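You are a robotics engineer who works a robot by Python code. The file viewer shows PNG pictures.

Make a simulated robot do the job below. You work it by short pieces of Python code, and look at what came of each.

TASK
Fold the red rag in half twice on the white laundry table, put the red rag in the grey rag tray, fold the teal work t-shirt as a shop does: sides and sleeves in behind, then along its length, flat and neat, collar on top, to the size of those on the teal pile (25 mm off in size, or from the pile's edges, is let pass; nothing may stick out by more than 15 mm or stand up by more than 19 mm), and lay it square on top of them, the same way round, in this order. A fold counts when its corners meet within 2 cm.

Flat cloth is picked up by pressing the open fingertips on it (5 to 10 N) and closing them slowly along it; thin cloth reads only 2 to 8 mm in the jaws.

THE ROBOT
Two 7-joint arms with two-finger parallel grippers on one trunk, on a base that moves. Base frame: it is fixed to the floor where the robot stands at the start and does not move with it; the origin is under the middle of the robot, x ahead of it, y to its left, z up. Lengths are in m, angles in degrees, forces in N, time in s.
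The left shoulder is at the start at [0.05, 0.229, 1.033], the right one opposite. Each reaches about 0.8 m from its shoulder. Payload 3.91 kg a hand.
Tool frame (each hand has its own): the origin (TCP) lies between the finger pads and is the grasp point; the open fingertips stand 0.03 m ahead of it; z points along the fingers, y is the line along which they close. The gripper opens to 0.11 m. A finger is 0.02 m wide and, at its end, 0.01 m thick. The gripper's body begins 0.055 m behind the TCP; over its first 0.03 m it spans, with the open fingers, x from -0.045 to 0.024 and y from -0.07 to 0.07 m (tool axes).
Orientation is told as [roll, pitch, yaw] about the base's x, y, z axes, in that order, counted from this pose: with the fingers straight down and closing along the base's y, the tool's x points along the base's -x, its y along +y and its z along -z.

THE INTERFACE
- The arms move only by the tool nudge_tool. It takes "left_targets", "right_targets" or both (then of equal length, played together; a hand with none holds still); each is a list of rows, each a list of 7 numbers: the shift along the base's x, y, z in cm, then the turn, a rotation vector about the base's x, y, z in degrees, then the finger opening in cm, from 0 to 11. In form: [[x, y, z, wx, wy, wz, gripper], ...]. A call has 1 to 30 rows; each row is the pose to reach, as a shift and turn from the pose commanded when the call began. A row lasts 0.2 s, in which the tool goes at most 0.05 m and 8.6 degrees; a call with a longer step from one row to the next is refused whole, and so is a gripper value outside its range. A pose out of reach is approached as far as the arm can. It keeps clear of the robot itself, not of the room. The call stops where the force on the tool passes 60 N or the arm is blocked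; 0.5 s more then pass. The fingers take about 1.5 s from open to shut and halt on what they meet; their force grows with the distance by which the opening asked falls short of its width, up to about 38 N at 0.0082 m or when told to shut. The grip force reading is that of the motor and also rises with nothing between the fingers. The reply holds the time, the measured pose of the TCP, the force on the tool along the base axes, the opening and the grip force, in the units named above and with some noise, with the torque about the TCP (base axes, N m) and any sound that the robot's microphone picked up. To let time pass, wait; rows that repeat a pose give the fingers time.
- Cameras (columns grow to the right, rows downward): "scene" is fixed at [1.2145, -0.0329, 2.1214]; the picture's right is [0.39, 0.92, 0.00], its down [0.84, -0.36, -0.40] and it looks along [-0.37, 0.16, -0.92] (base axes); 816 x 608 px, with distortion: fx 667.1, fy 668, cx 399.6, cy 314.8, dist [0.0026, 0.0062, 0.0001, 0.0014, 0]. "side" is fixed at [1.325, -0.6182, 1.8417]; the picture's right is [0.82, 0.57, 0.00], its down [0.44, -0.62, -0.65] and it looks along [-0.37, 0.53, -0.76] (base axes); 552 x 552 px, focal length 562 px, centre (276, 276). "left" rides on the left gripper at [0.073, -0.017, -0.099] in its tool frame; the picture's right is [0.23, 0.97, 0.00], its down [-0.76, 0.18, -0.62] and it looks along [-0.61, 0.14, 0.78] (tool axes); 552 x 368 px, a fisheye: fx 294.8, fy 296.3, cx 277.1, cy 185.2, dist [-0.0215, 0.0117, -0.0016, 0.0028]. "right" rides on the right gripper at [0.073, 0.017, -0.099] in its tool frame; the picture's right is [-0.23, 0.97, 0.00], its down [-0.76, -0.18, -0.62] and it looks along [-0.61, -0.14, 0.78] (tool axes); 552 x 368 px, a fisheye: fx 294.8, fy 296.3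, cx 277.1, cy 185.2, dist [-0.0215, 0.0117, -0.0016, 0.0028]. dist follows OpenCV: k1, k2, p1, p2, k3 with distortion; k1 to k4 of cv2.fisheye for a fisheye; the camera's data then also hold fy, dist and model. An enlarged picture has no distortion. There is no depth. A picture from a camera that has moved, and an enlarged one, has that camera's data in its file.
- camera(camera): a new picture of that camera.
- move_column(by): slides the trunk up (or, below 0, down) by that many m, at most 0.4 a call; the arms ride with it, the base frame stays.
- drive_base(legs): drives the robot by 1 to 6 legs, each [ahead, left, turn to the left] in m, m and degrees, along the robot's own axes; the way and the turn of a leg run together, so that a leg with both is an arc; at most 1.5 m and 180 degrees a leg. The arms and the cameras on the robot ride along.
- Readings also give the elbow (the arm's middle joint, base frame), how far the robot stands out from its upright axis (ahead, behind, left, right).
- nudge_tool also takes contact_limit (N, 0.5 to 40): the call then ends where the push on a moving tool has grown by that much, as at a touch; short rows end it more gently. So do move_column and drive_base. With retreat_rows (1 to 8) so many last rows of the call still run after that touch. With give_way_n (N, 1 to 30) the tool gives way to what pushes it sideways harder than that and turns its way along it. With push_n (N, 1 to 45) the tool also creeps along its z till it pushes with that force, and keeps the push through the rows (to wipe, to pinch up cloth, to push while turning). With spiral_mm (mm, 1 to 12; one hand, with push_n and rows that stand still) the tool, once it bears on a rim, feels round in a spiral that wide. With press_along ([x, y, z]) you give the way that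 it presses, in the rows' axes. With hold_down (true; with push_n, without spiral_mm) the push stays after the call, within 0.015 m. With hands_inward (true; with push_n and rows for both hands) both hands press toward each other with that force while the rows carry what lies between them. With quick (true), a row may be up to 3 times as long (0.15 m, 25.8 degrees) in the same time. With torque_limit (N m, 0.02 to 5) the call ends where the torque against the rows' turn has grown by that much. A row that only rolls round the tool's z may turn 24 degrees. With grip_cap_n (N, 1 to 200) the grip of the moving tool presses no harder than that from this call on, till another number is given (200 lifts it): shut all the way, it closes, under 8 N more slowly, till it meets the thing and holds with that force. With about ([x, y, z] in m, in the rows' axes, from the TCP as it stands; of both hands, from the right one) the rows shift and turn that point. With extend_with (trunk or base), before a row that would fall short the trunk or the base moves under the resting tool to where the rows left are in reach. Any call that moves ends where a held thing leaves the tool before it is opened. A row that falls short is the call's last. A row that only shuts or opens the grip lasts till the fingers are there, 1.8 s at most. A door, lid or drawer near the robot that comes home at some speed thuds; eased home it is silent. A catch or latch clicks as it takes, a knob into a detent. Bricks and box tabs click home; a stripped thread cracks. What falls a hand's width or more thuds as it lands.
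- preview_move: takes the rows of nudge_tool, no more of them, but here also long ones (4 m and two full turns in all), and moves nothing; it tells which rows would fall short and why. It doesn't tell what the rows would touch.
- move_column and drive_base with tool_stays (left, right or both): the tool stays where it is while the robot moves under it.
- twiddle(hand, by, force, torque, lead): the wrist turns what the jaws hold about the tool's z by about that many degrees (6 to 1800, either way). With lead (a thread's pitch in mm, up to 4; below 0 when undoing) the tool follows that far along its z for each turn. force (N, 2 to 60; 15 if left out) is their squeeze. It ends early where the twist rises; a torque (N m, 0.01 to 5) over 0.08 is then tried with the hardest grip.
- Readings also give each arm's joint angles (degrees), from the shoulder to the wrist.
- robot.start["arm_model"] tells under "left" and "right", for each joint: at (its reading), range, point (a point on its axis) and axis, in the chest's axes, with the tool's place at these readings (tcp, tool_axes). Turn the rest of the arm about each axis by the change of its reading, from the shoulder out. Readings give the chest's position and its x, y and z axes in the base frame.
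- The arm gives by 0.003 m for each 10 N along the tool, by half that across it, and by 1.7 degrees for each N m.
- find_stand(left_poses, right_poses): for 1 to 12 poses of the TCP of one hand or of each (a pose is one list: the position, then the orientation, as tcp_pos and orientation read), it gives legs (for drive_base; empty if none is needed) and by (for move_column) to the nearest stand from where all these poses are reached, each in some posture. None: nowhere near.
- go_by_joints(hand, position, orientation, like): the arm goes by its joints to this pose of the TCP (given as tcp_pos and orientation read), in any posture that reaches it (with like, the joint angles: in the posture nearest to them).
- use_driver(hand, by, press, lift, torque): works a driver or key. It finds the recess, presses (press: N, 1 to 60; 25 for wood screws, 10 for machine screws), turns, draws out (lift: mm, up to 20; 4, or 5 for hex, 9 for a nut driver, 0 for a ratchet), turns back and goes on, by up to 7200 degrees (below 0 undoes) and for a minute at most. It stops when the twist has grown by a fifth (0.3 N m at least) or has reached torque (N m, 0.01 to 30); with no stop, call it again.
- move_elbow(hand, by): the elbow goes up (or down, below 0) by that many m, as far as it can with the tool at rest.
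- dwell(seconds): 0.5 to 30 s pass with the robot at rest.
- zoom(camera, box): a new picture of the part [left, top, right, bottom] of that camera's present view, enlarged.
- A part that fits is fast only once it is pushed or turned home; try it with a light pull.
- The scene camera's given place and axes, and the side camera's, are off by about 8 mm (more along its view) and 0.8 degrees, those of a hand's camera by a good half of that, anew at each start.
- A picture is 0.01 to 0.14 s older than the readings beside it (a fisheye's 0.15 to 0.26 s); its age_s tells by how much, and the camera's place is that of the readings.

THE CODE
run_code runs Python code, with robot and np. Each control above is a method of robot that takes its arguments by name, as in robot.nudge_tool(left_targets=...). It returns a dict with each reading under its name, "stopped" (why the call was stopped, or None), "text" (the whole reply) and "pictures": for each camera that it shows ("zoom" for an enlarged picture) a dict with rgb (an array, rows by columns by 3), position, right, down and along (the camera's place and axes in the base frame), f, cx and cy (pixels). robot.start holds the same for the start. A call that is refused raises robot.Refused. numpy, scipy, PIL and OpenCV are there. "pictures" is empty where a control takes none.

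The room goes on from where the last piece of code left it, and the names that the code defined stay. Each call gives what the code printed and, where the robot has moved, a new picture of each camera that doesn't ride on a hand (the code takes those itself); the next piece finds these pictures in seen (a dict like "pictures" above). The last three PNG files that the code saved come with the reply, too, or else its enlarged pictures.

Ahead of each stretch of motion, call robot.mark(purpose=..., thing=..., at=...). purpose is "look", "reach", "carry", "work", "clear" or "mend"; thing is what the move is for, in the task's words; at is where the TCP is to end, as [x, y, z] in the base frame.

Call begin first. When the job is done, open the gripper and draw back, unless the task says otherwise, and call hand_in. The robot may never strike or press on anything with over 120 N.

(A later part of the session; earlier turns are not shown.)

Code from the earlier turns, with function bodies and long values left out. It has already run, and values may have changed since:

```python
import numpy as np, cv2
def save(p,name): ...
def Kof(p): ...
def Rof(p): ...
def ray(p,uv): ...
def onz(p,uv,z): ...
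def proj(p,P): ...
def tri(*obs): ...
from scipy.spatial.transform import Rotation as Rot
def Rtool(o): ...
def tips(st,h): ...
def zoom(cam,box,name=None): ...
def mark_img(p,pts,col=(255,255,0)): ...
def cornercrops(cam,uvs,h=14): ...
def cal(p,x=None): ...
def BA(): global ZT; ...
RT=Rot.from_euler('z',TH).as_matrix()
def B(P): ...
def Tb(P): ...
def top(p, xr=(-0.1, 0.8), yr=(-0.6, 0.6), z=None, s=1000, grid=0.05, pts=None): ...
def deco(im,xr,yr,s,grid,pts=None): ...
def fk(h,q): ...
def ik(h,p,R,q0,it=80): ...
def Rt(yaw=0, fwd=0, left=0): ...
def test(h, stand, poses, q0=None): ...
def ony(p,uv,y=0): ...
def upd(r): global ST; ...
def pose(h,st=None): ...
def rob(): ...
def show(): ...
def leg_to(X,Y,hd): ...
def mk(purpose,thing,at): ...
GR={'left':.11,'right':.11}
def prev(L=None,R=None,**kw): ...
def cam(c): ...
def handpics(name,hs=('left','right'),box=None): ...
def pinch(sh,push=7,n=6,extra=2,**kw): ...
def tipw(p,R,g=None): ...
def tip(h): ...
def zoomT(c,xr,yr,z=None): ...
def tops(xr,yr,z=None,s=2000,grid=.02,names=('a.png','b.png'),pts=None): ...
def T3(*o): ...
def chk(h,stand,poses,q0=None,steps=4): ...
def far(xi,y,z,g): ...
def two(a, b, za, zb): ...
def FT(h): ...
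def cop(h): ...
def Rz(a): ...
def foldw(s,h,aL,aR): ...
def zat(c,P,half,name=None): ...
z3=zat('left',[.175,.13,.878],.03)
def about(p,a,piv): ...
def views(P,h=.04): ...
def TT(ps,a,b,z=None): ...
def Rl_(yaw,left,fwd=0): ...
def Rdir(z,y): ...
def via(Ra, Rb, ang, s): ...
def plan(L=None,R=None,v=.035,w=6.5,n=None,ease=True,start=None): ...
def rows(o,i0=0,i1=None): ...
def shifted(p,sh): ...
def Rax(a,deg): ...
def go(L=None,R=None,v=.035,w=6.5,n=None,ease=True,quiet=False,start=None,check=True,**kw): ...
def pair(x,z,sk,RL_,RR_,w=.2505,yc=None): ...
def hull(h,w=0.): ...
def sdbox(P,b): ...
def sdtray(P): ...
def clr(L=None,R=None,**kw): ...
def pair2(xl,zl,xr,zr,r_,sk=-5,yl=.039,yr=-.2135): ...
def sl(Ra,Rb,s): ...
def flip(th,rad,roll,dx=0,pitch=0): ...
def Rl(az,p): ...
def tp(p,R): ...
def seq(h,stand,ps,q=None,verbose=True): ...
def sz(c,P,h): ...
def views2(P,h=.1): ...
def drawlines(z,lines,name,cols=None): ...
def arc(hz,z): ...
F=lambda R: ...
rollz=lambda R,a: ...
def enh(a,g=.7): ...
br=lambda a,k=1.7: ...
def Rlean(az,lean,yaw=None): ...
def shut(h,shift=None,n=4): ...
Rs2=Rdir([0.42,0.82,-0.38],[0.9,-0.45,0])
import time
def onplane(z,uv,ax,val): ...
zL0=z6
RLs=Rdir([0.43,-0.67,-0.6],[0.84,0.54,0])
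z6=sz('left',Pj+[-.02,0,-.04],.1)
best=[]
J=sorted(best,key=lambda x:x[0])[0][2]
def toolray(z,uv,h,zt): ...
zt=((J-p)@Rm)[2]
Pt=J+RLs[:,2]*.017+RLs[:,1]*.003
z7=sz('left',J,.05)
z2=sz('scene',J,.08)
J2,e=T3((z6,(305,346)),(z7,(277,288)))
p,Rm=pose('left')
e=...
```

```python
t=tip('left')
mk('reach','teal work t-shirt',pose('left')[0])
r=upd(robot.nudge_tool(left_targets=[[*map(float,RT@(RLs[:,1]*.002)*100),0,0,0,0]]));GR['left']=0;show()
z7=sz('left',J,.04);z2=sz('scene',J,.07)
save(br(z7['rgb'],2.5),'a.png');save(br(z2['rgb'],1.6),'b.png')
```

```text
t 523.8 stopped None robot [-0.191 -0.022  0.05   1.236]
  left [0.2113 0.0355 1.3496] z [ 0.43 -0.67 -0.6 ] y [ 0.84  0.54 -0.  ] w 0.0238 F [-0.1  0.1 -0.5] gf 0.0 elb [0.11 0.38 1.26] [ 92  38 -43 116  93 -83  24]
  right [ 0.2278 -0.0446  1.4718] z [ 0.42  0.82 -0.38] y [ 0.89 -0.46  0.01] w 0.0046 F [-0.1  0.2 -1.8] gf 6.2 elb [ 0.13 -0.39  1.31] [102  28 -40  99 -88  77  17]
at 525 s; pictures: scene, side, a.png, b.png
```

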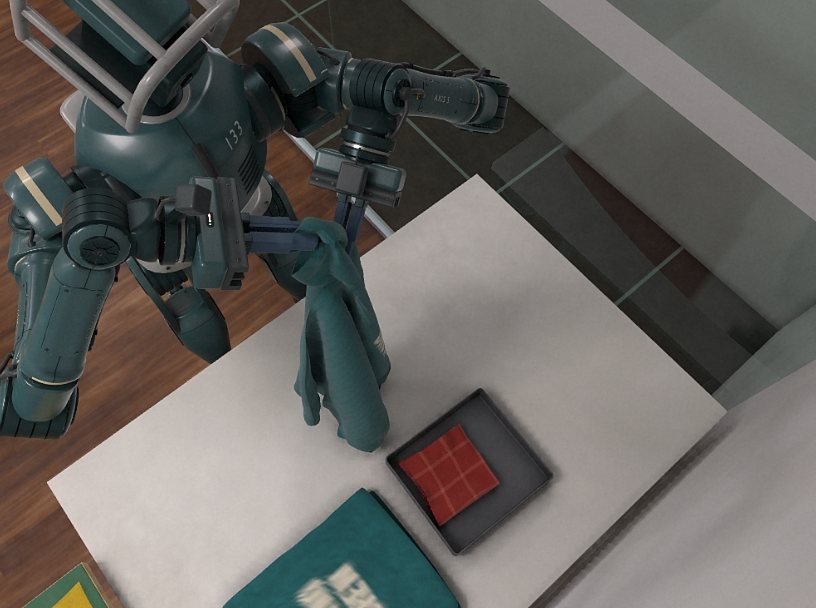

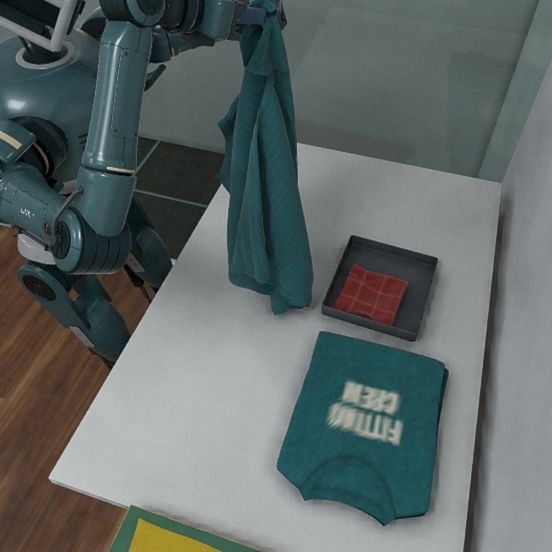

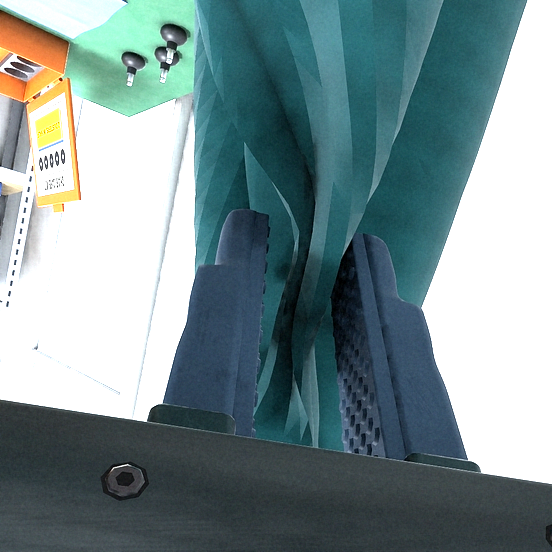

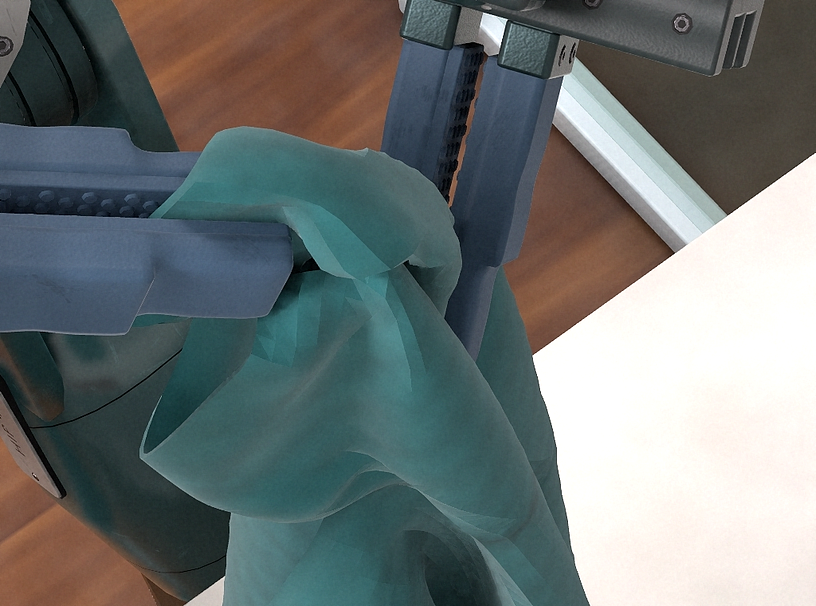

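```python
RLh=Rdir([0.2,-0.75,-0.62],[0.97,0.25,0])
Rs3=Rdir([0.5,0.8,-0.33],[0.85,-0.53,0])
L=[tipw([0.215,0.03,1.36],sl(RLs,RLh,.4),0),tipw([0.205,0.055,1.41],RLh,0)]
R=[tipw([0.28,-0.015,1.46],sl(Rs2,Rs3,.5),0),tipw([0.315,-0.005,1.41],Rs3,0)]
print(prev(L,R)['text'])
q,_=seq('left',tuple(rob()),[(w[0]+w[1][:,2]*.03,w[1]) for w in L]+[([0.24,0.12,1.54],RLh)])
mk('work','teal work t-shirt',R[-1][0])
go(L,R,v=.02)
z1=sz('side',[0.22,0.03,1.12],.36);z2=sz('scene',[0.24,0.03,1.33],.16);z5=cam('left');z4=cam('right')
save(br(z1['rgb'],1.6),'a.png');save(br(z2['rgb'],1.5),'b.png');save(br(np.hstack([z5['rgb'],z4['rgb']]),1.4),'c.png')
```

```text
4 rows; every row is in reach
every row is in reach
   [0.215 0.03  1.36 ] err 0.0003 marg 28 [ 94.  37. -40. 110. 101. -87.  15.] elb [0.11 0.39 1.27]
   [0.205 0.055 1.41 ] err 0.0 marg 21 [ 99.  35. -36.  97. 112. -94.   2.] elb [0.11 0.38 1.29]
   [0.24 0.12 1.54] err 0.0 marg 8 [ 126.   30.  -51.   55.  120. -107.  -17.] elb [0.08 0.35 1.41]
t 529.4 stopped None robot [-0.191 -0.022  0.05   1.236]
  left [0.199  0.0775 1.4289] z [ 0.2  -0.75 -0.63] y [0.97 0.25 0.  ] w 0.004 F [ 0.8 -0.5 -1.5] gf 6.8 elb [0.11 0.37 1.29] [ 99  35 -35  97 111 -96   2]
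  right [ 0.3001 -0.0292  1.42  ] z [ 0.5   0.8  -0.33] y [ 0.85 -0.53 -0.  ] w 0.005 F [-1.   0.7 -0.9] gf 6.6 elb [ 0.14 -0.38  1.27] [ 93  27 -45  98 -98  67  15]
at 531 s; pictures: scene, side, a.png, b.png, c.png
```

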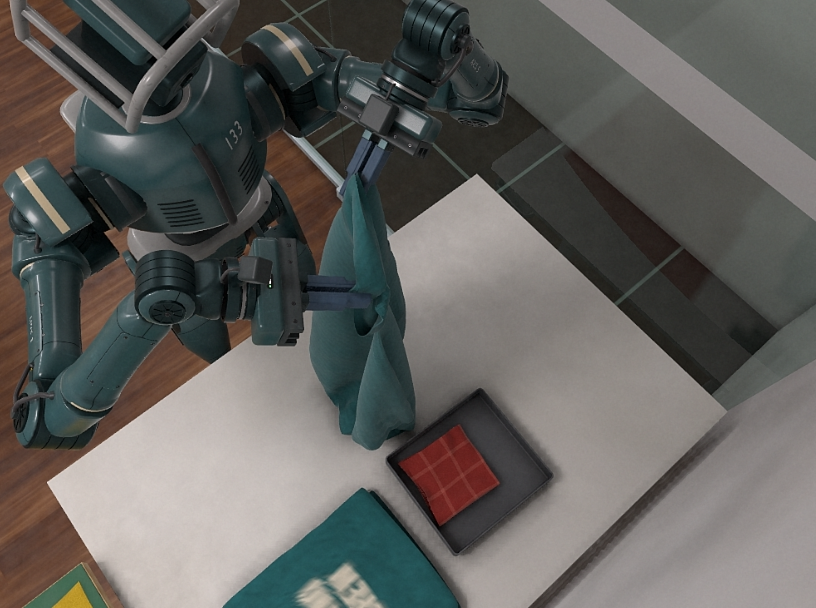

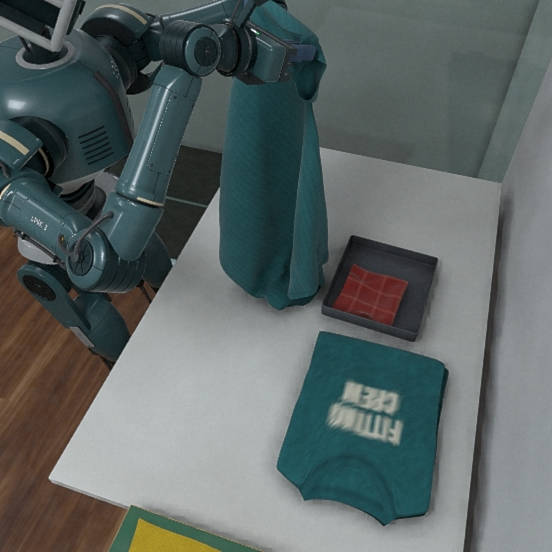

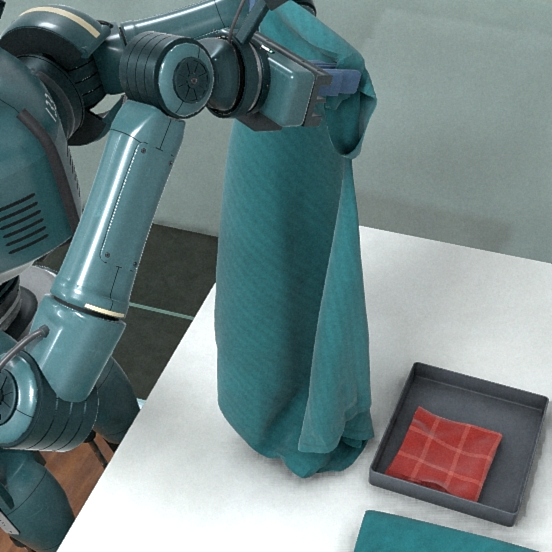

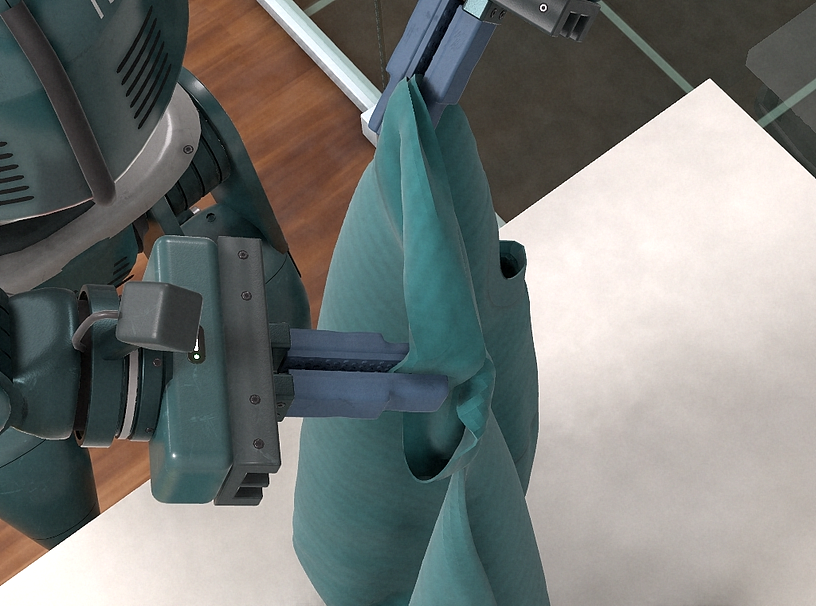

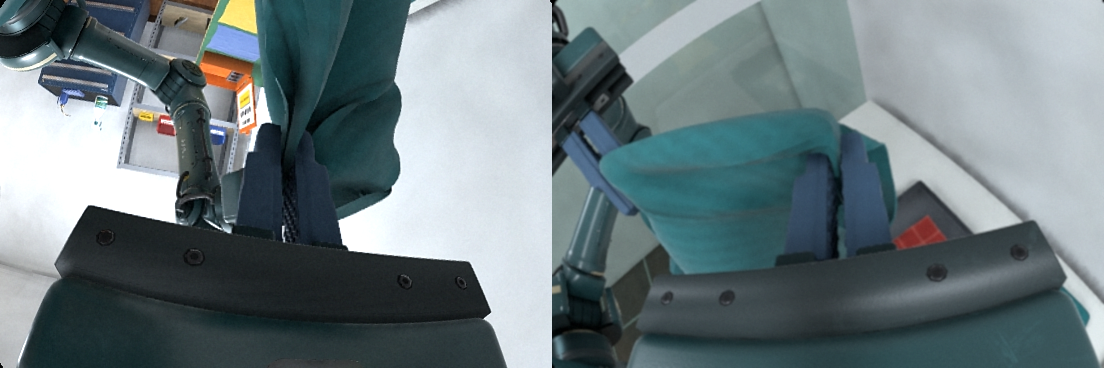

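```python
t=tip('right');Rs4=Rdir([0.3,0.95,0.0],[0.95,-0.3,0])
R=[tipw(t-Rs3[:,2]*.045+[0,0,.012],Rs3,.03),tipw([0.25,-0.13,1.33],sl(Rs3,Rs4,.4),.04),tipw([0.21,-0.15,1.0],Rs4,.06)]
L=[tipw([0.205,0.06,1.42],RLh,0),tipw([0.205,0.08,1.46],RLh,0),tipw([0.21,0.10,1.52],RLh,0)]
print(prev(L,R)['text'])
q,_=seq('left',tuple(rob()),[(w[0]+w[1][:,2]*.03,w[1]) for w in L])
q,_=seq('right',tuple(rob()),[(w[0]+w[1][:,2]*.03,w[1]) for w in R]+[([0.22,0.02,0.92],Rs4)])
```

```text
19 rows; every row is in reach
every row is in reach
   [0.205 0.06  1.42 ] err 0.0 marg 19 [100.  35. -35.  95. 112. -96.   2.] elb [0.11 0.37 1.3 ]
   [0.205 0.08  1.46 ] err 0.0 marg 15 [ 107.   34.  -37.   86.  115. -100.   -1.] elb [0.1  0.37 1.33]
   [0.21 0.1  1.52] err 0.0 marg 11 [ 120.   32.  -44.   69.  118. -104.   -7.] elb [0.09 0.36 1.38]
   [ 0.293 -0.041  1.437] err 0.0002 marg 44 [ 95.  31. -41. 100. -92.  71.  14.] elb [ 0.13 -0.4   1.28]
   [ 0.25 -0.13  1.33] err 0.0001 marg 23 [ 62.  55. -24. 121. -78.  56.  -3.] elb [ 0.03 -0.5   1.16]
   [ 0.21 -0.15  1.  ] err 0.0 marg 35 [ -6.  39.  -8. 109. -56.  54. -84.] elb [-0.15 -0.44  0.99]
   [0.22 0.02 0.92] err 0.0001 marg 41 [  3.  18. -30.  96. -73.  42. -90.] elb [-0.11 -0.34  0.94]
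at 535 s; pictures: scene, side
```

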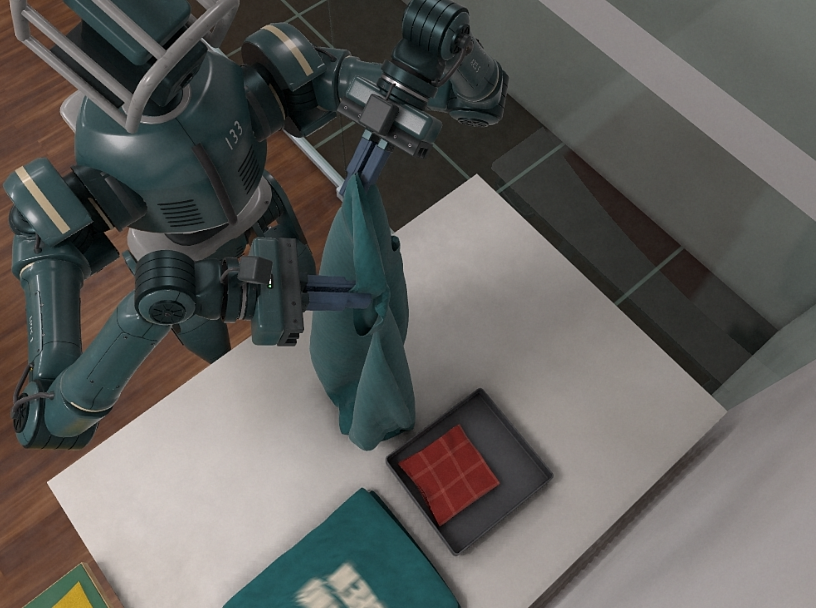

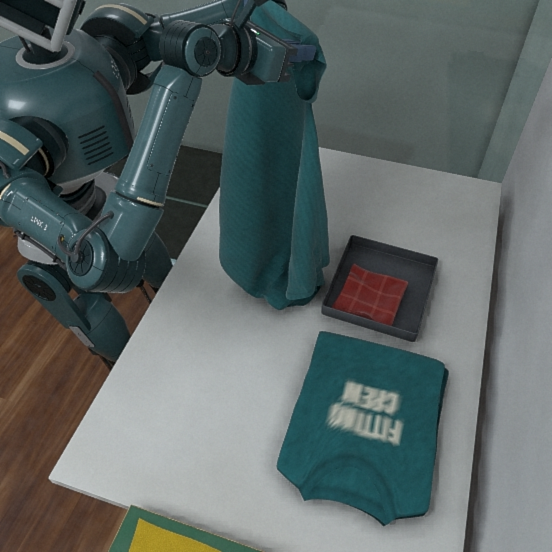

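```python
mk('reach','teal work t-shirt',R[-1][0])
r=upd(robot.nudge_tool(right_targets=[[0,0,0,0,0,0,2.5]]));GR['right']=.025
go(L,R,v=.03)
z1=sz('side',[0.22,0.05,1.05],.3);z2=sz('scene',[0.22,0.07,1.2],.25);z5=cam('left');z4=cam('right')
save(br(z1['rgb'],1.6),'a.png');save(br(z2['rgb'],1.5),'b.png');save(br(np.hstack([z5['rgb'],z4['rgb']]),1.4),'c.png')
```

```text
t 540.5 stopped None robot [-0.191 -0.022  0.05   1.237]
  left [0.2045 0.1223 1.5391] z [ 0.2  -0.75 -0.63] y [0.97 0.26 0.  ] w 0.004 F [-0.4 -0.1 -1.7] gf 7.5 elb [0.09 0.35 1.38] [ 118   31  -40   69  116 -106   -7]
  right [ 0.1996 -0.1783  0.9989] z [0.3  0.95 0.  ] y [ 0.95 -0.3  -0.01] w 0.0587 F [ 0.2  0.  -0.6] gf 0.0 elb [-0.15 -0.43  0.98] [ -6  36  -6 110 -59  56 -83]
at 541 s; pictures: scene, side, a.png, b.png, c.png
```

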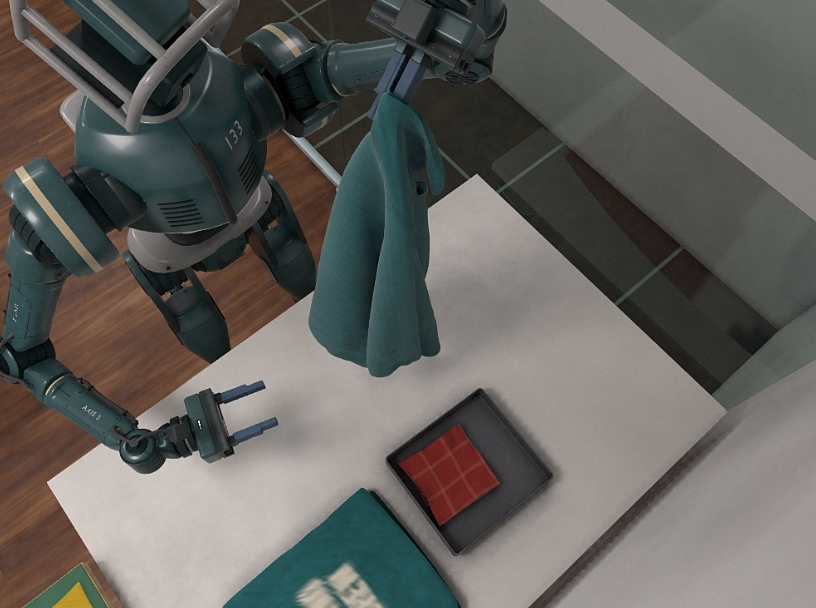

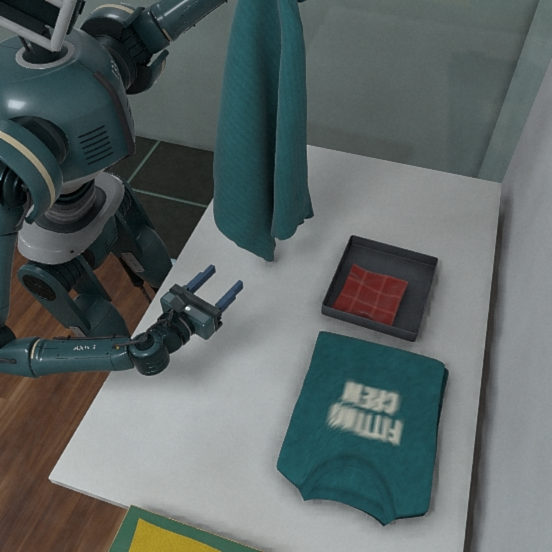

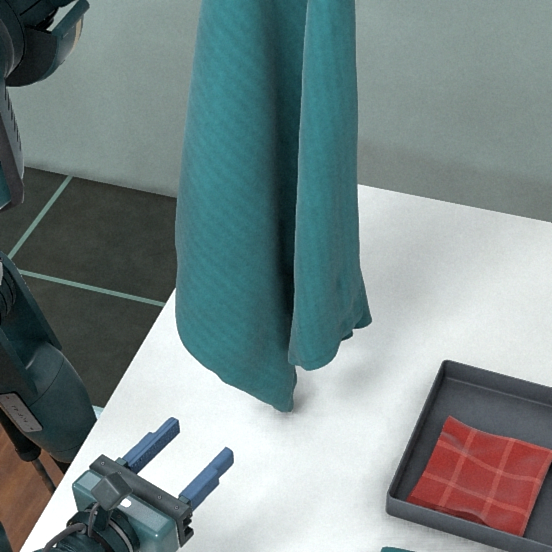

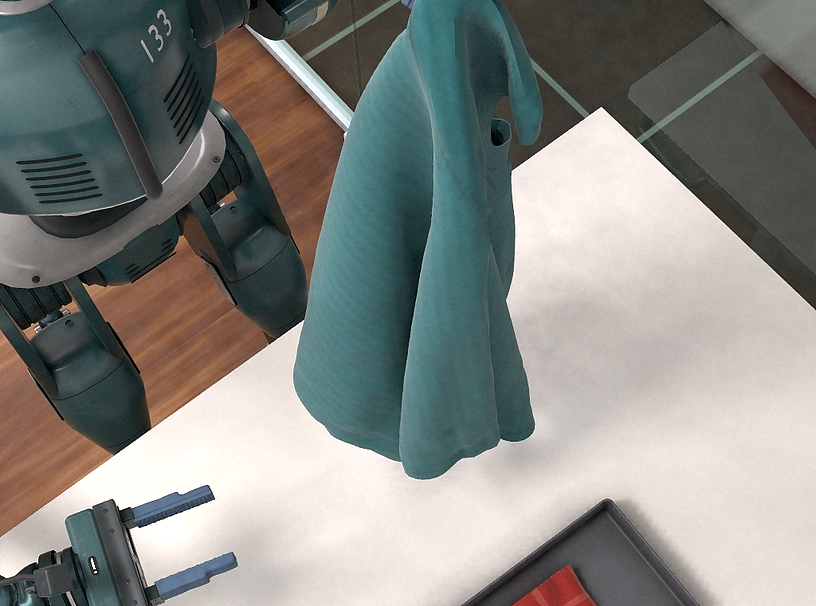

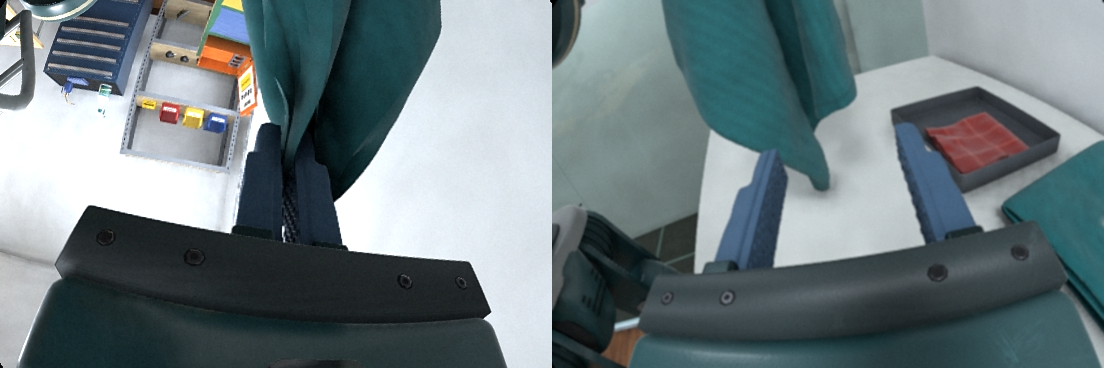

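```python
za=sz('side',[0.27,0.07,1.0],.12);zb=sz('scene',[0.27,0.08,1.0],.10);zc=sz('right',[0.26,0.08,1.0],.12);zr=sz('right',[0.42,0.10,0.812],.04)
def con(a,k=2.2,lo=None):
    a=a.astype(float);m=a[...,1]-a[...,0]>12;g=np.median(a[...,1][m]) if m.any() else 80
    return np.clip((a-g*.45)*255/(g*1.0),0,255).astype(np.uint8)
save(con(za['rgb']),'a.png');save(con(zb['rgb']),'b.png');save(np.hstack([con(zc['rgb']),br(zr['rgb'],1.5)]),'c.png')
```

```text
at 541 s; pictures: a.png, b.png, c.png
```

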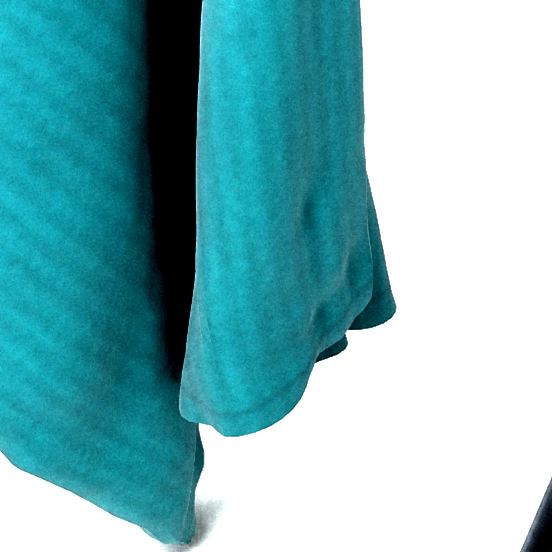

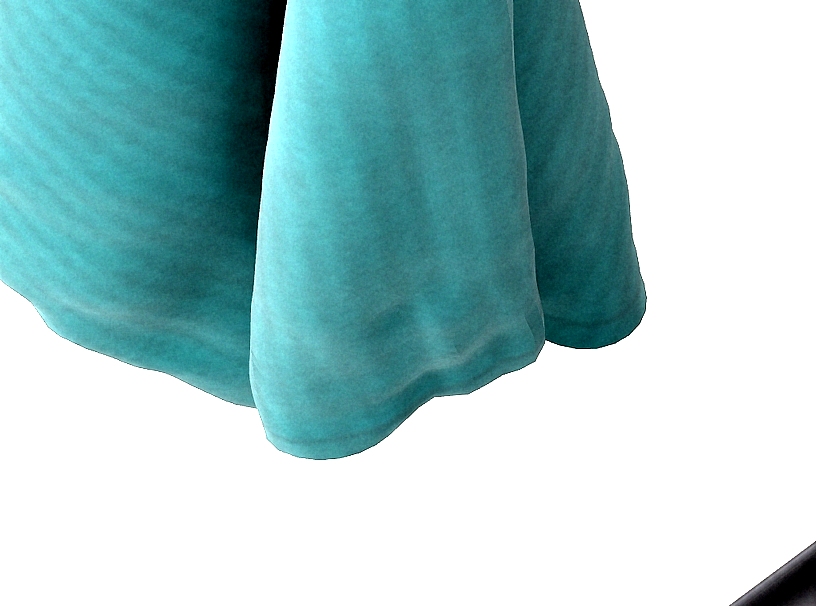

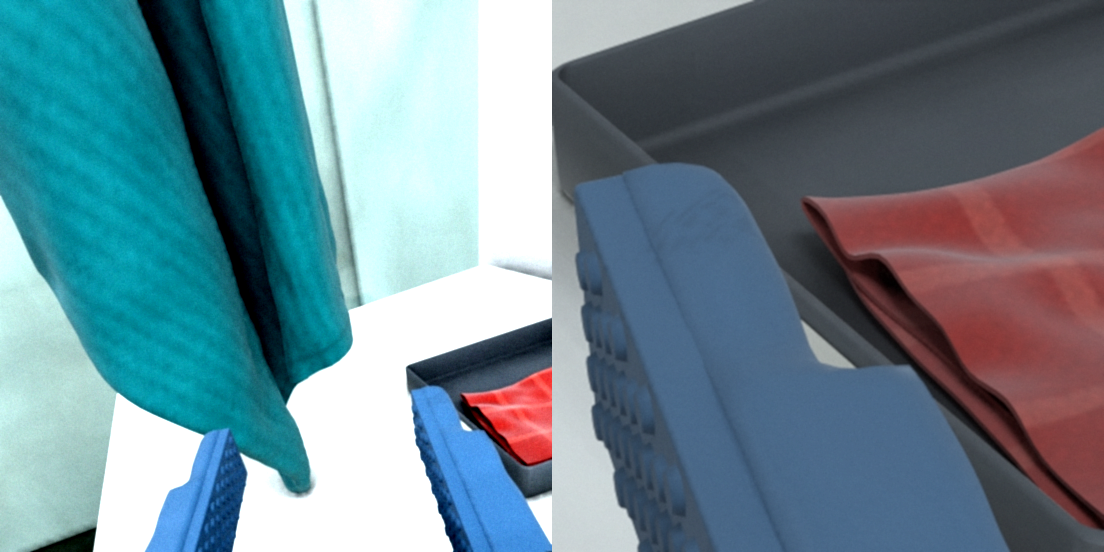

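```python
print('lower E', [onplane(zr,(838-552,262),2,z).round(3) for z in (.806,.81,.814)],'upper E',[onplane(zr,(805-552,198),2,z).round(3) for z in (.815,.819,.823)])
for nm,a,b in (('left kink',(180,412),(252,392)),('bottom',(228,436),(270,440)),('notch',(316,362),(435,398)),('right kink',(372,290),(545,342))):
    print(nm,T3((za,a),(zb,b)))
zd=sz('scene',[0.27,0.08,1.33],.11);ze=sz('scene',[0.28,0.07,0.98],.05);zf=sz('side',[0.26,0.06,0.98],.065)
save(con(zd['rgb']),'a.png');save(con(ze['rgb']),'b.png');save(con(zf['rgb']),'c.png')
```

```text
lower E [array([0.436, 0.114, 0.806]), array([0.432, 0.108, 0.81 ]), array([0.428, 0.102, 0.814])] upper E [array([0.439, 0.132, 0.815]), array([0.435, 0.126, 0.819]), array([0.431, 0.12 , 0.823])]
left kink (array([0.2414, 0.0326, 0.9419]), array([0.0031, 0.0031]))
bottom (array([0.2622, 0.0264, 0.9414]), array([0.0004, 0.0004]))
notch (array([0.2871, 0.0786, 0.9452]), array([0., 0.]))
right kink (array([0.3005, 0.1168, 0.9593]), array([0.0012, 0.0012]))
at 541 s; pictures: a.png, b.png, c.png
```

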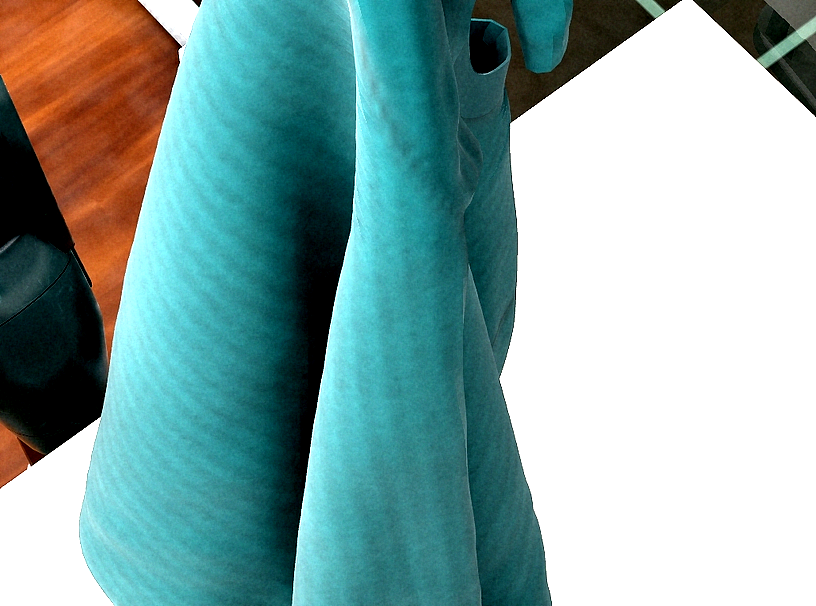

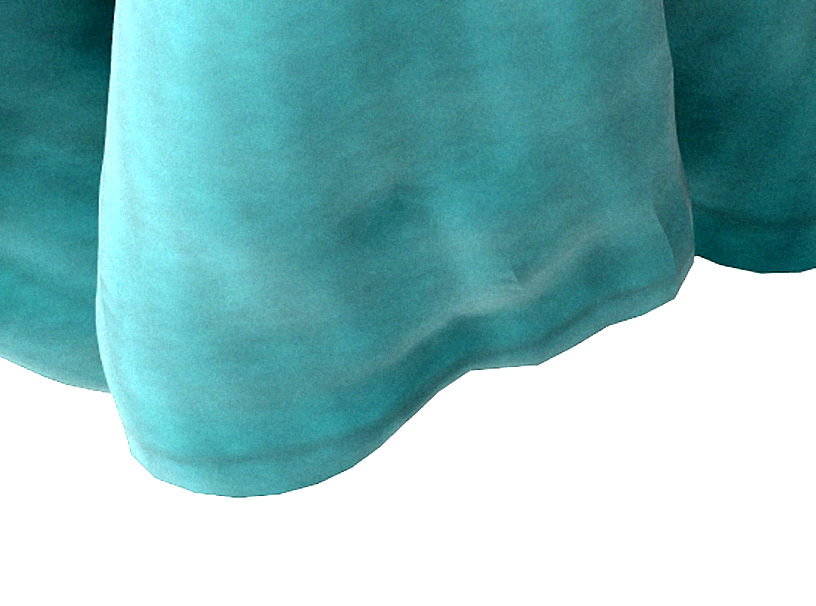

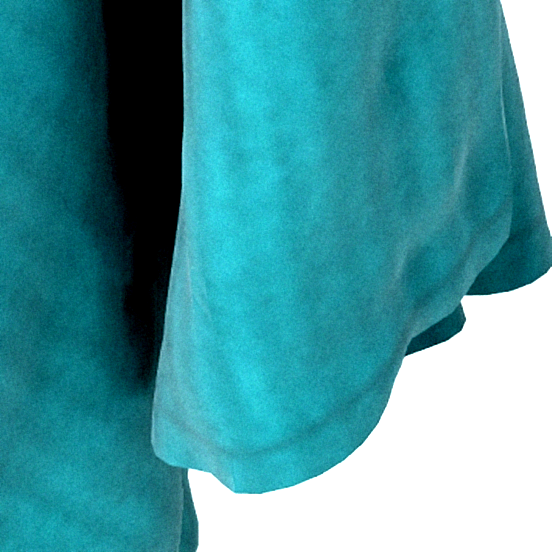

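```python
def Rh(az,p,flip=False):
    # closing axis level; fingers at azimuth az, p degrees below level; camera below (flip: on top)
    a=np.radians(az);p=np.radians(p);d=np.array([np.cos(a),np.sin(a),0])
    return Rdir(d*np.cos(p)+[0,0,-np.sin(p)],np.array([-np.sin(a),np.cos(a),0])*(-1 if flip else 1))
print(Rh(-75,38).round(2),RLh.round(2))
st=(-0.5,-0.022,0,1.237)
for az in (45,60,75):
  print(az)
  q,_=seq('left',st,[([-0.10,0.10,1.52],RLh),([-0.02,0.12,1.54],Rh(-20,20)),([0.0,0.17,1.54],Rh(20,12)),([0.0,0.22,1.54],Rh(az,12))])
q,_=seq('right',st,[([-0.10,-0.15,1.0],Rs4),([-0.11,0.03,0.97],Rh(45,-10,True)),([-0.05,0.12,0.985],Rh(45,-10,True))])
```

```text
[[-0.16  0.97  0.2 ]
 [ 0.59  0.26 -0.76]
 [-0.79 -0.   -0.62]] [[-0.16  0.97  0.2 ]
 [ 0.6   0.25 -0.75]
 [-0.78  0.   -0.62]]
45
   [-0.1   0.1   1.52] err 0.0 marg 9 [ 118.   31.  -40.   70.  116. -106.   -6.] elb [-0.22  0.35  1.38]
   [-0.02  0.12  1.54] err 0.0002 marg 15 [ 114.   30.  -38.   94.   65. -100.   35.] elb [-0.21  0.35  1.36]
   [0.   0.17 1.54] err 0.0001 marg 7 [ 131.   30.  -72.   95.   49. -108.   62.] elb [-0.24  0.35  1.42]
   [0.   0.22 1.54] err 0.0 marg 5 [ 149.   23. -103.   84.   60. -110.   76.] elb [-0.29  0.31  1.48]
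60
   [-0.1   0.1   1.52] err 0.0 marg 9 [ 118.   31.  -40.   70.  116. -106.   -6.] elb [-0.22  0.35  1.38]
   [-0.02  0.12  1.54] err 0.0002 marg 15 [ 114.   30.  -38.   94.   65. -100.   35.] elb [-0.21  0.35  1.36]
   [0.   0.17 1.54] err 0.0001 marg 7 [ 131.   30.  -72.   95.   49. -108.   62.] elb [-0.24  0.35  1.42]
   [0.   0.22 1.54] err 0.0002 marg 5 [ 154.   10. -122.   72.   71. -110.   82.] elb [-0.31  0.25  1.51]
75
   [-0.1   0.1   1.52] err 0.0 marg 9 [ 118.   31.  -40.   70.  116. -106.   -6.] elb [-0.22  0.35  1.38]
   [-0.02  0.12  1.54] err 0.0002 marg 15 [ 114.   30.  -38.   94.   65. -100.   35.] elb [-0.21  0.35  1.36]
   [0.   0.17 1.54] err 0.0001 marg 7 [ 131.   30.  -72.   95.   49. -108.   62.] elb [-0.24  0.35  1.42]
   [0.   0.22 1.54] err 0.0001 marg 4 [ 153.   -4. -141.   54.   85. -111.   82.] elb [-0.3   0.17  1.51]
   [-0.1  -0.15  1.  ] err 0.0 marg 35 [ -6.  36.  -6. 109. -59.  56. -83.] elb [-0.46 -0.43  0.99]
   [-0.11  0.03  0.97] err 0.0 marg 23 [ -20.    0.  -25.  111.  -78.   23. -108.] elb [-0.54 -0.24  0.94]
   [-0.05   0.12   0.985] err 0.0001 marg 15 [  -4.   -8.  -34.   96.  -83.   13. -103.] elb [-0.45 -0.2   0.93]
at 541 s; pictures: none, as the robot has not moved
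```

```python
st=(-0.46,-0.022,0,1.237)
RLt=F(Rl(-12,27))
print(np.degrees(Rot.from_matrix(RLt@RLh.T).as_rotvec()))
q,_=seq('left',st,[([-0.06,0.10,1.52],RLh),([-0.01,0.11,1.54],sl(RLh,RLt,.5)),([0.05,0.12,1.54],RLt)])
```

```text
[-69.8317  52.0588 100.7792]
   [-0.06  0.1   1.52] err 0.0 marg 9 [ 118.   31.  -40.   70.  116. -106.   -6.] elb [-0.18  0.35  1.38]
   [-0.01  0.11  1.54] err 0.0 marg 19 [108.  31. -26.  89.  84. -96.  62.] elb [-0.16  0.36  1.34]
   [0.05 0.12 1.54] err 0.0 marg 12 [ 119.   25.  -46.   82.   63. -103.  126.] elb [-0.17  0.33  1.39]
at 541 s; pictures: none, as the robot has not moved
```

```python
mk('carry','teal work t-shirt',[0.02,0.125,1.555])
r=upd(robot.drive_base(legs=[leg_to(-0.46,-0.022,0)]))
L=[tipw([-0.01,0.11,1.54],sl(RLh,RLt,.5),0),tipw([0.05,0.12,1.545],RLt,0)]
go(L,None,w=6)
time.sleep(2.5)
z1=sz('side',[0.05,0.12,1.08],.32);z2=sz('scene',[0.05,0.12,1.15],.28);z4=sz('right',[0.05,0.1,1.0],.17)
save(br(z1['rgb'],1.7),'a.png');save(br(z2['rgb'],1.6),'b.png');save(br(z4['rgb'],1.6),'c.png')
```

```text
t 549.2 stopped None robot [-0.465 -0.026  0.15   1.237]
  left [0.0244 0.1248 1.5577] z [ 0.87 -0.18 -0.45] y [-0.44  0.1  -0.89] w 0.004 F [-0.2 -0.2 -1.8] gf 7.5 elb [-0.2   0.35  1.42] [129  30 -62  80  75 -94 128]
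  right [-0.0716 -0.1794  0.9995] z [0.3  0.95 0.  ] y [ 0.95 -0.3  -0.  ] w 0.0587 F [ 0.   0.  -0.7] gf 0.1 elb [-0.42 -0.43  0.98] [ -6  36  -6 110 -59  56 -83]
at 551 s; pictures: scene, side, a.png, b.png, c.png
```

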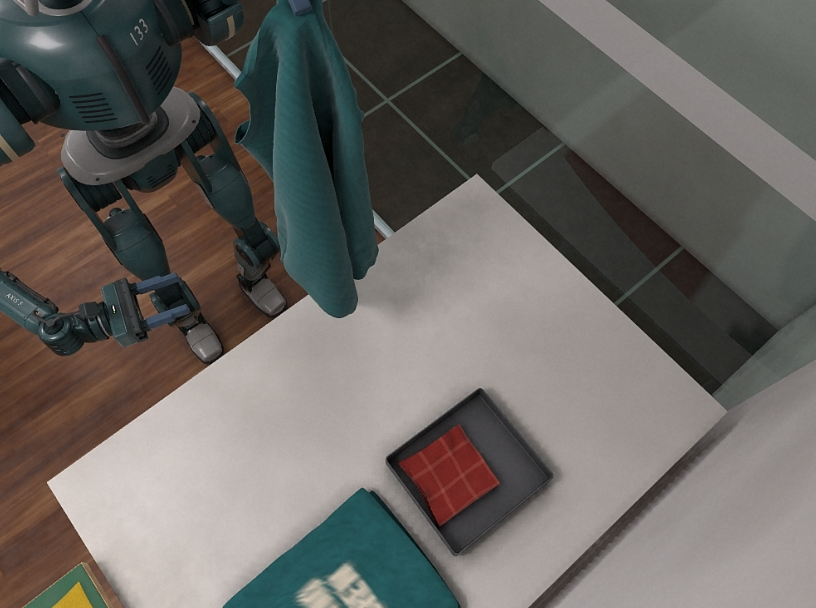

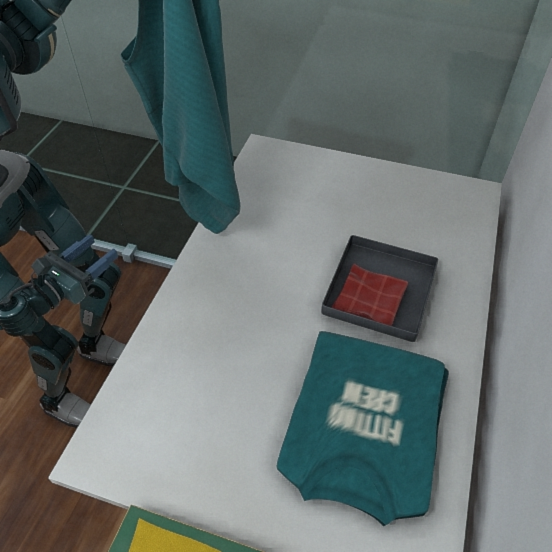

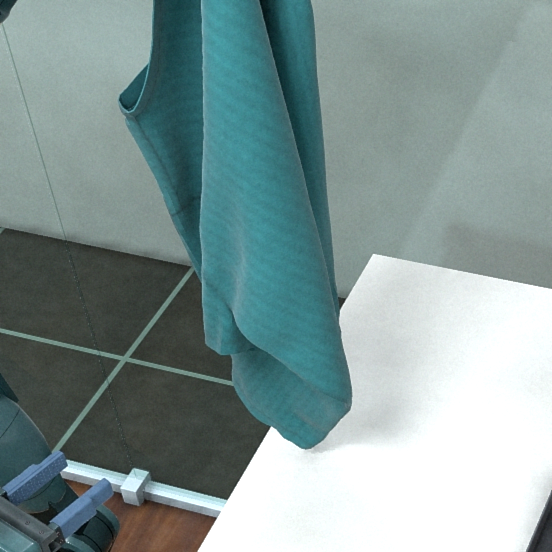

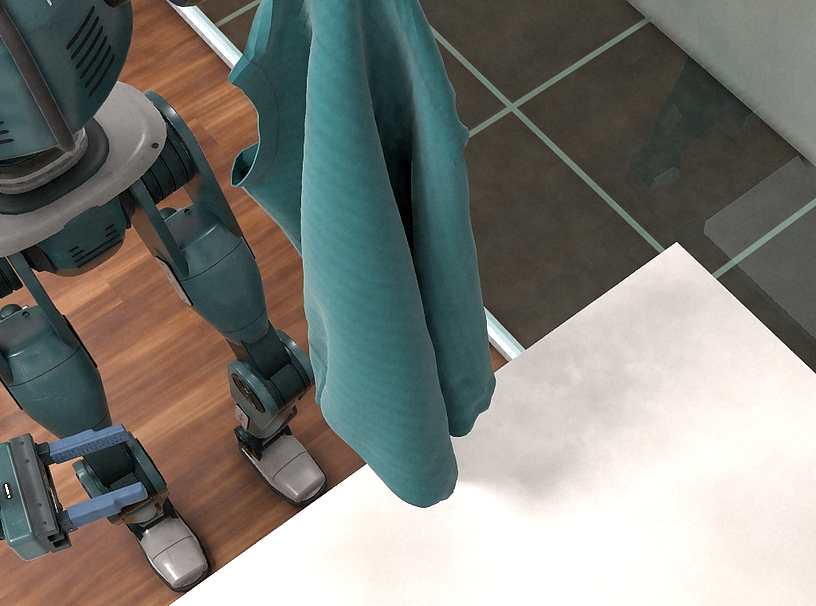

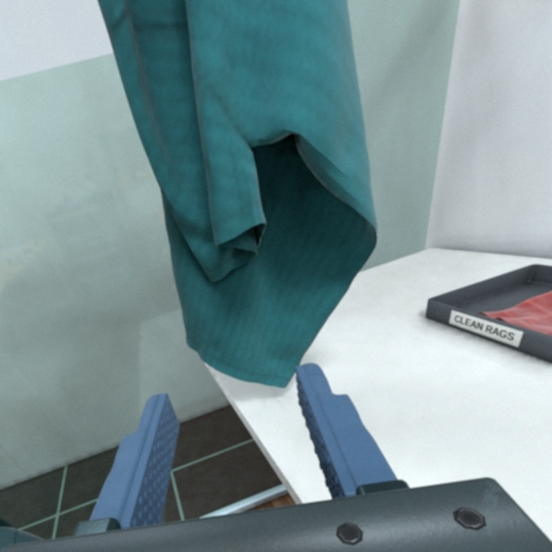

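```python
z5=cam('left');z4=cam('right');z6=sz('left',[0.03,0.17,1.1],.2);zb=sz('scene',[0.07,0.2,1.0],.1)
save(br(np.hstack([z5['rgb'],z4['rgb']]),1.5),'a.png');save(br(z6['rgb'],2),'b.png');save(con(zb['rgb']),'c.png')
print([Tb(onz(cal(z2),uv,z)).round(3) for uv,z in (((458,436),.96),((494,385),.98),((425,507),.88))])
print('HPS',T3((z1,(120,105)),(z2,(233,185))))
```

```text
[array([0.105, 0.124, 0.96 ]), array([0.091, 0.184, 0.98 ]), array([0.116, 0.066, 0.88 ])]
HPS (array([-0.0342,  0.0242,  1.3166]), array([0.0041, 0.0041]))
at 551 s; pictures: a.png, b.png, c.png
```

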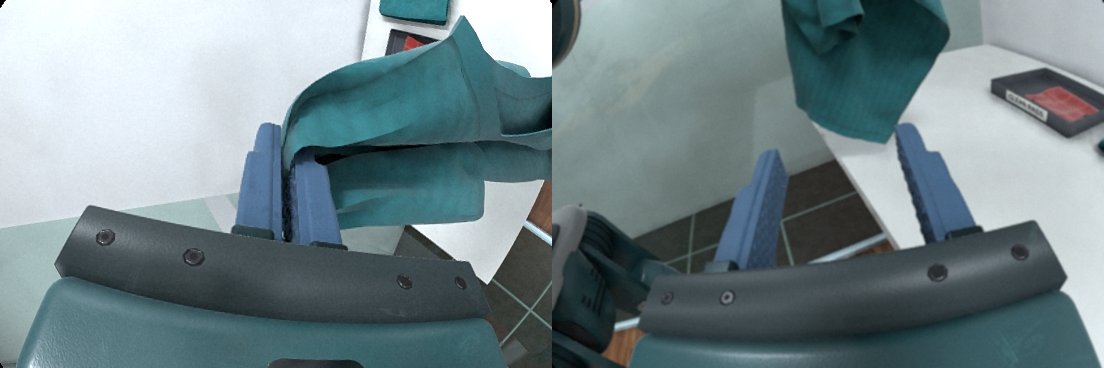

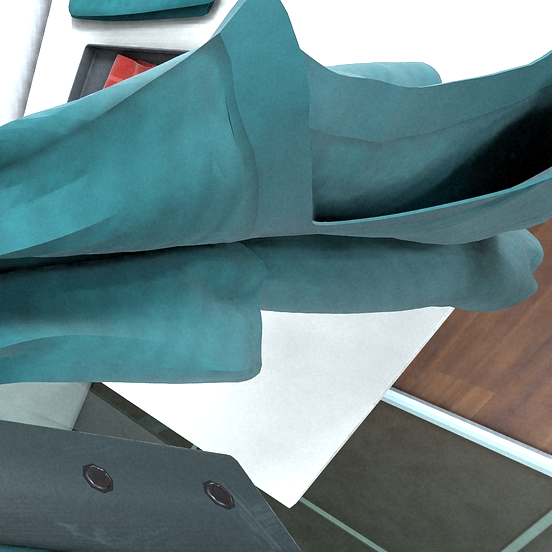

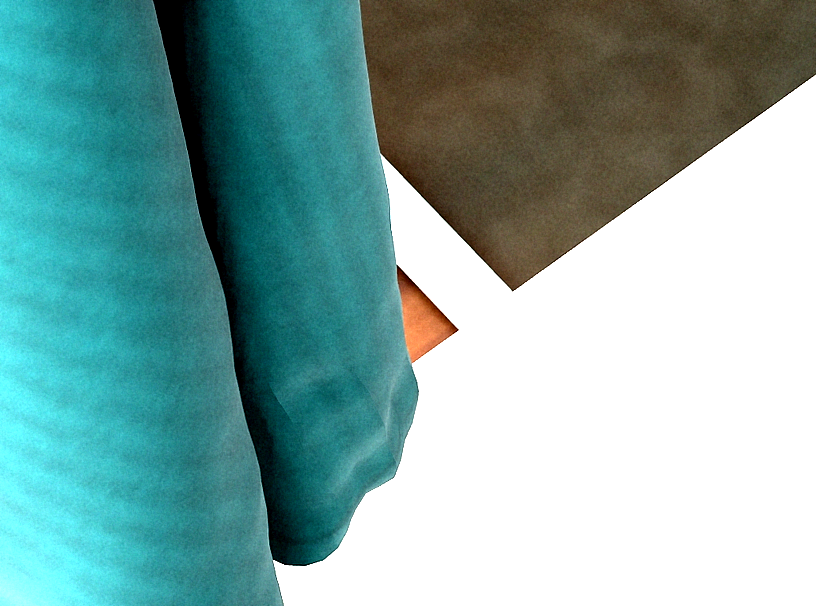

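```python
print([onplane(z6,uv,2,z).round(3) for uv in ((510,308),(540,265),(525,230)) for z in (.97,1.0)])
z4=sz('right',[0.05,0.1,1.0],.17)
print('sleeve end',T3((z4,(247,240)),(z1,(222,353))),T3((z4,(213,281)),(z1,(206,345))),'lowest',T3((z4,(285,387)),(z1,(308,449))),'notch',T3((z4,(293,134)),(z1,(236,320))))
q,_=seq('right',tuple(rob()),[([-0.13,-0.03,1.0],Rh(55,-5,True)),([-0.11,0.08,1.0],Rh(42,-10,True)),([-0.01,0.18,1.0],Rh(42,-10,True))])
```

```text
[array([-0.041,  0.17 ,  0.97 ]), array([-0.043,  0.165,  1.   ]), array([-0.038,  0.131,  0.97 ]), array([-0.039,  0.128,  1.   ]), array([-0.017,  0.108,  0.97 ]), array([-0.02 ,  0.106,  1.   ])]
sleeve end (array([0.0221, 0.0231, 1.04  ]), array([0.0004, 0.0004])) (array([-0.0124,  0.052 ,  1.0142]), array([0.0039, 0.0039])) lowest (array([0.0737, 0.1033, 0.8289]), array([0.001, 0.001])) notch (array([0.0593, 0.0051, 1.1029]), array([0.0052, 0.0052]))
   [-0.13 -0.03  1.  ] err 0.0001 marg 16 [-24.  22. -23. 128. -85.  24. -83.] elb [-0.51 -0.36  0.96]
   [-0.11  0.08  1.  ] err 0.0002 marg 22 [ -22.   -1.  -39.  115.  -84.    8. -109.] elb [-0.51 -0.24  0.94]
   [-0.01  0.18  1.  ] err 0.0003 marg 6 [  -1.  -17.  -38.   88.  -73.    5. -121.] elb [-0.41 -0.15  0.94]
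at 551 s; pictures: 1459_zoom.png
```

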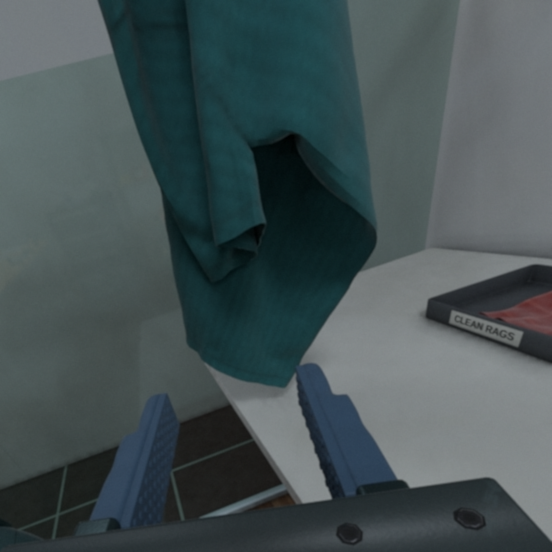

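```python
Rq=Rh(45,-8,True)
R=[tipw([-0.125,-0.06,0.99],sl(Rs4,Rq,.6),.06),tipw([-0.125,0.055,0.975],Rq,.06)]
print(prev(None,R)['text'])
mk('reach','teal work t-shirt',R[-1][0])
go(None,R,v=.028)
z4=sz('right',[-0.03,0.14,1.0],.085);z3=cam('right');z6=sz('left',[-0.03,0.14,1.0],.1)
save(con(z4['rgb']),'a.png');save(br(z3['rgb'],1.6),'b.png');save(con(z6['rgb']),'c.png')
```

```text
8 rows; right hand would fall short: row 7, 8 (row 7: the arm would meet the robot's body; short by 0.028 m and 2.0 degrees; another posture of the arm reaches the last pose; with extend_with the robot looks for a place from which the rows are in reach)
right hand would fall short: row 7, 8 (row 7: the arm would meet the robot's body; short by 0.028 m and 2.0 degrees; another posture of the arm reaches the last pose; with extend_with the robot looks for a place from which the rows are in reach)
Traceback (most recent call last):
  File "code242", line 5, in <module>
    go(None,R,v=.028)
    ~~^^^^^^^^^^^^^^^
  File "code127", line 6, in go
    if 'every row' not in r['text']: raise RuntimeError('not moved: '+r['text'])
                                     ^^^^^^^^^^^^^^^^^^^^^^^^^^^^^^^^^^^^^^^^^^^
RuntimeError: not moved: right hand would fall short: row 8, 9, 10 (row 8: the arm would meet the robot's body; short by 0.01 m and 1.0 degrees; another posture of the arm reaches the last pose; with extend_with the robot looks for a place from which the rows are in reach)
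at 551 s; pictures: scene, side
```

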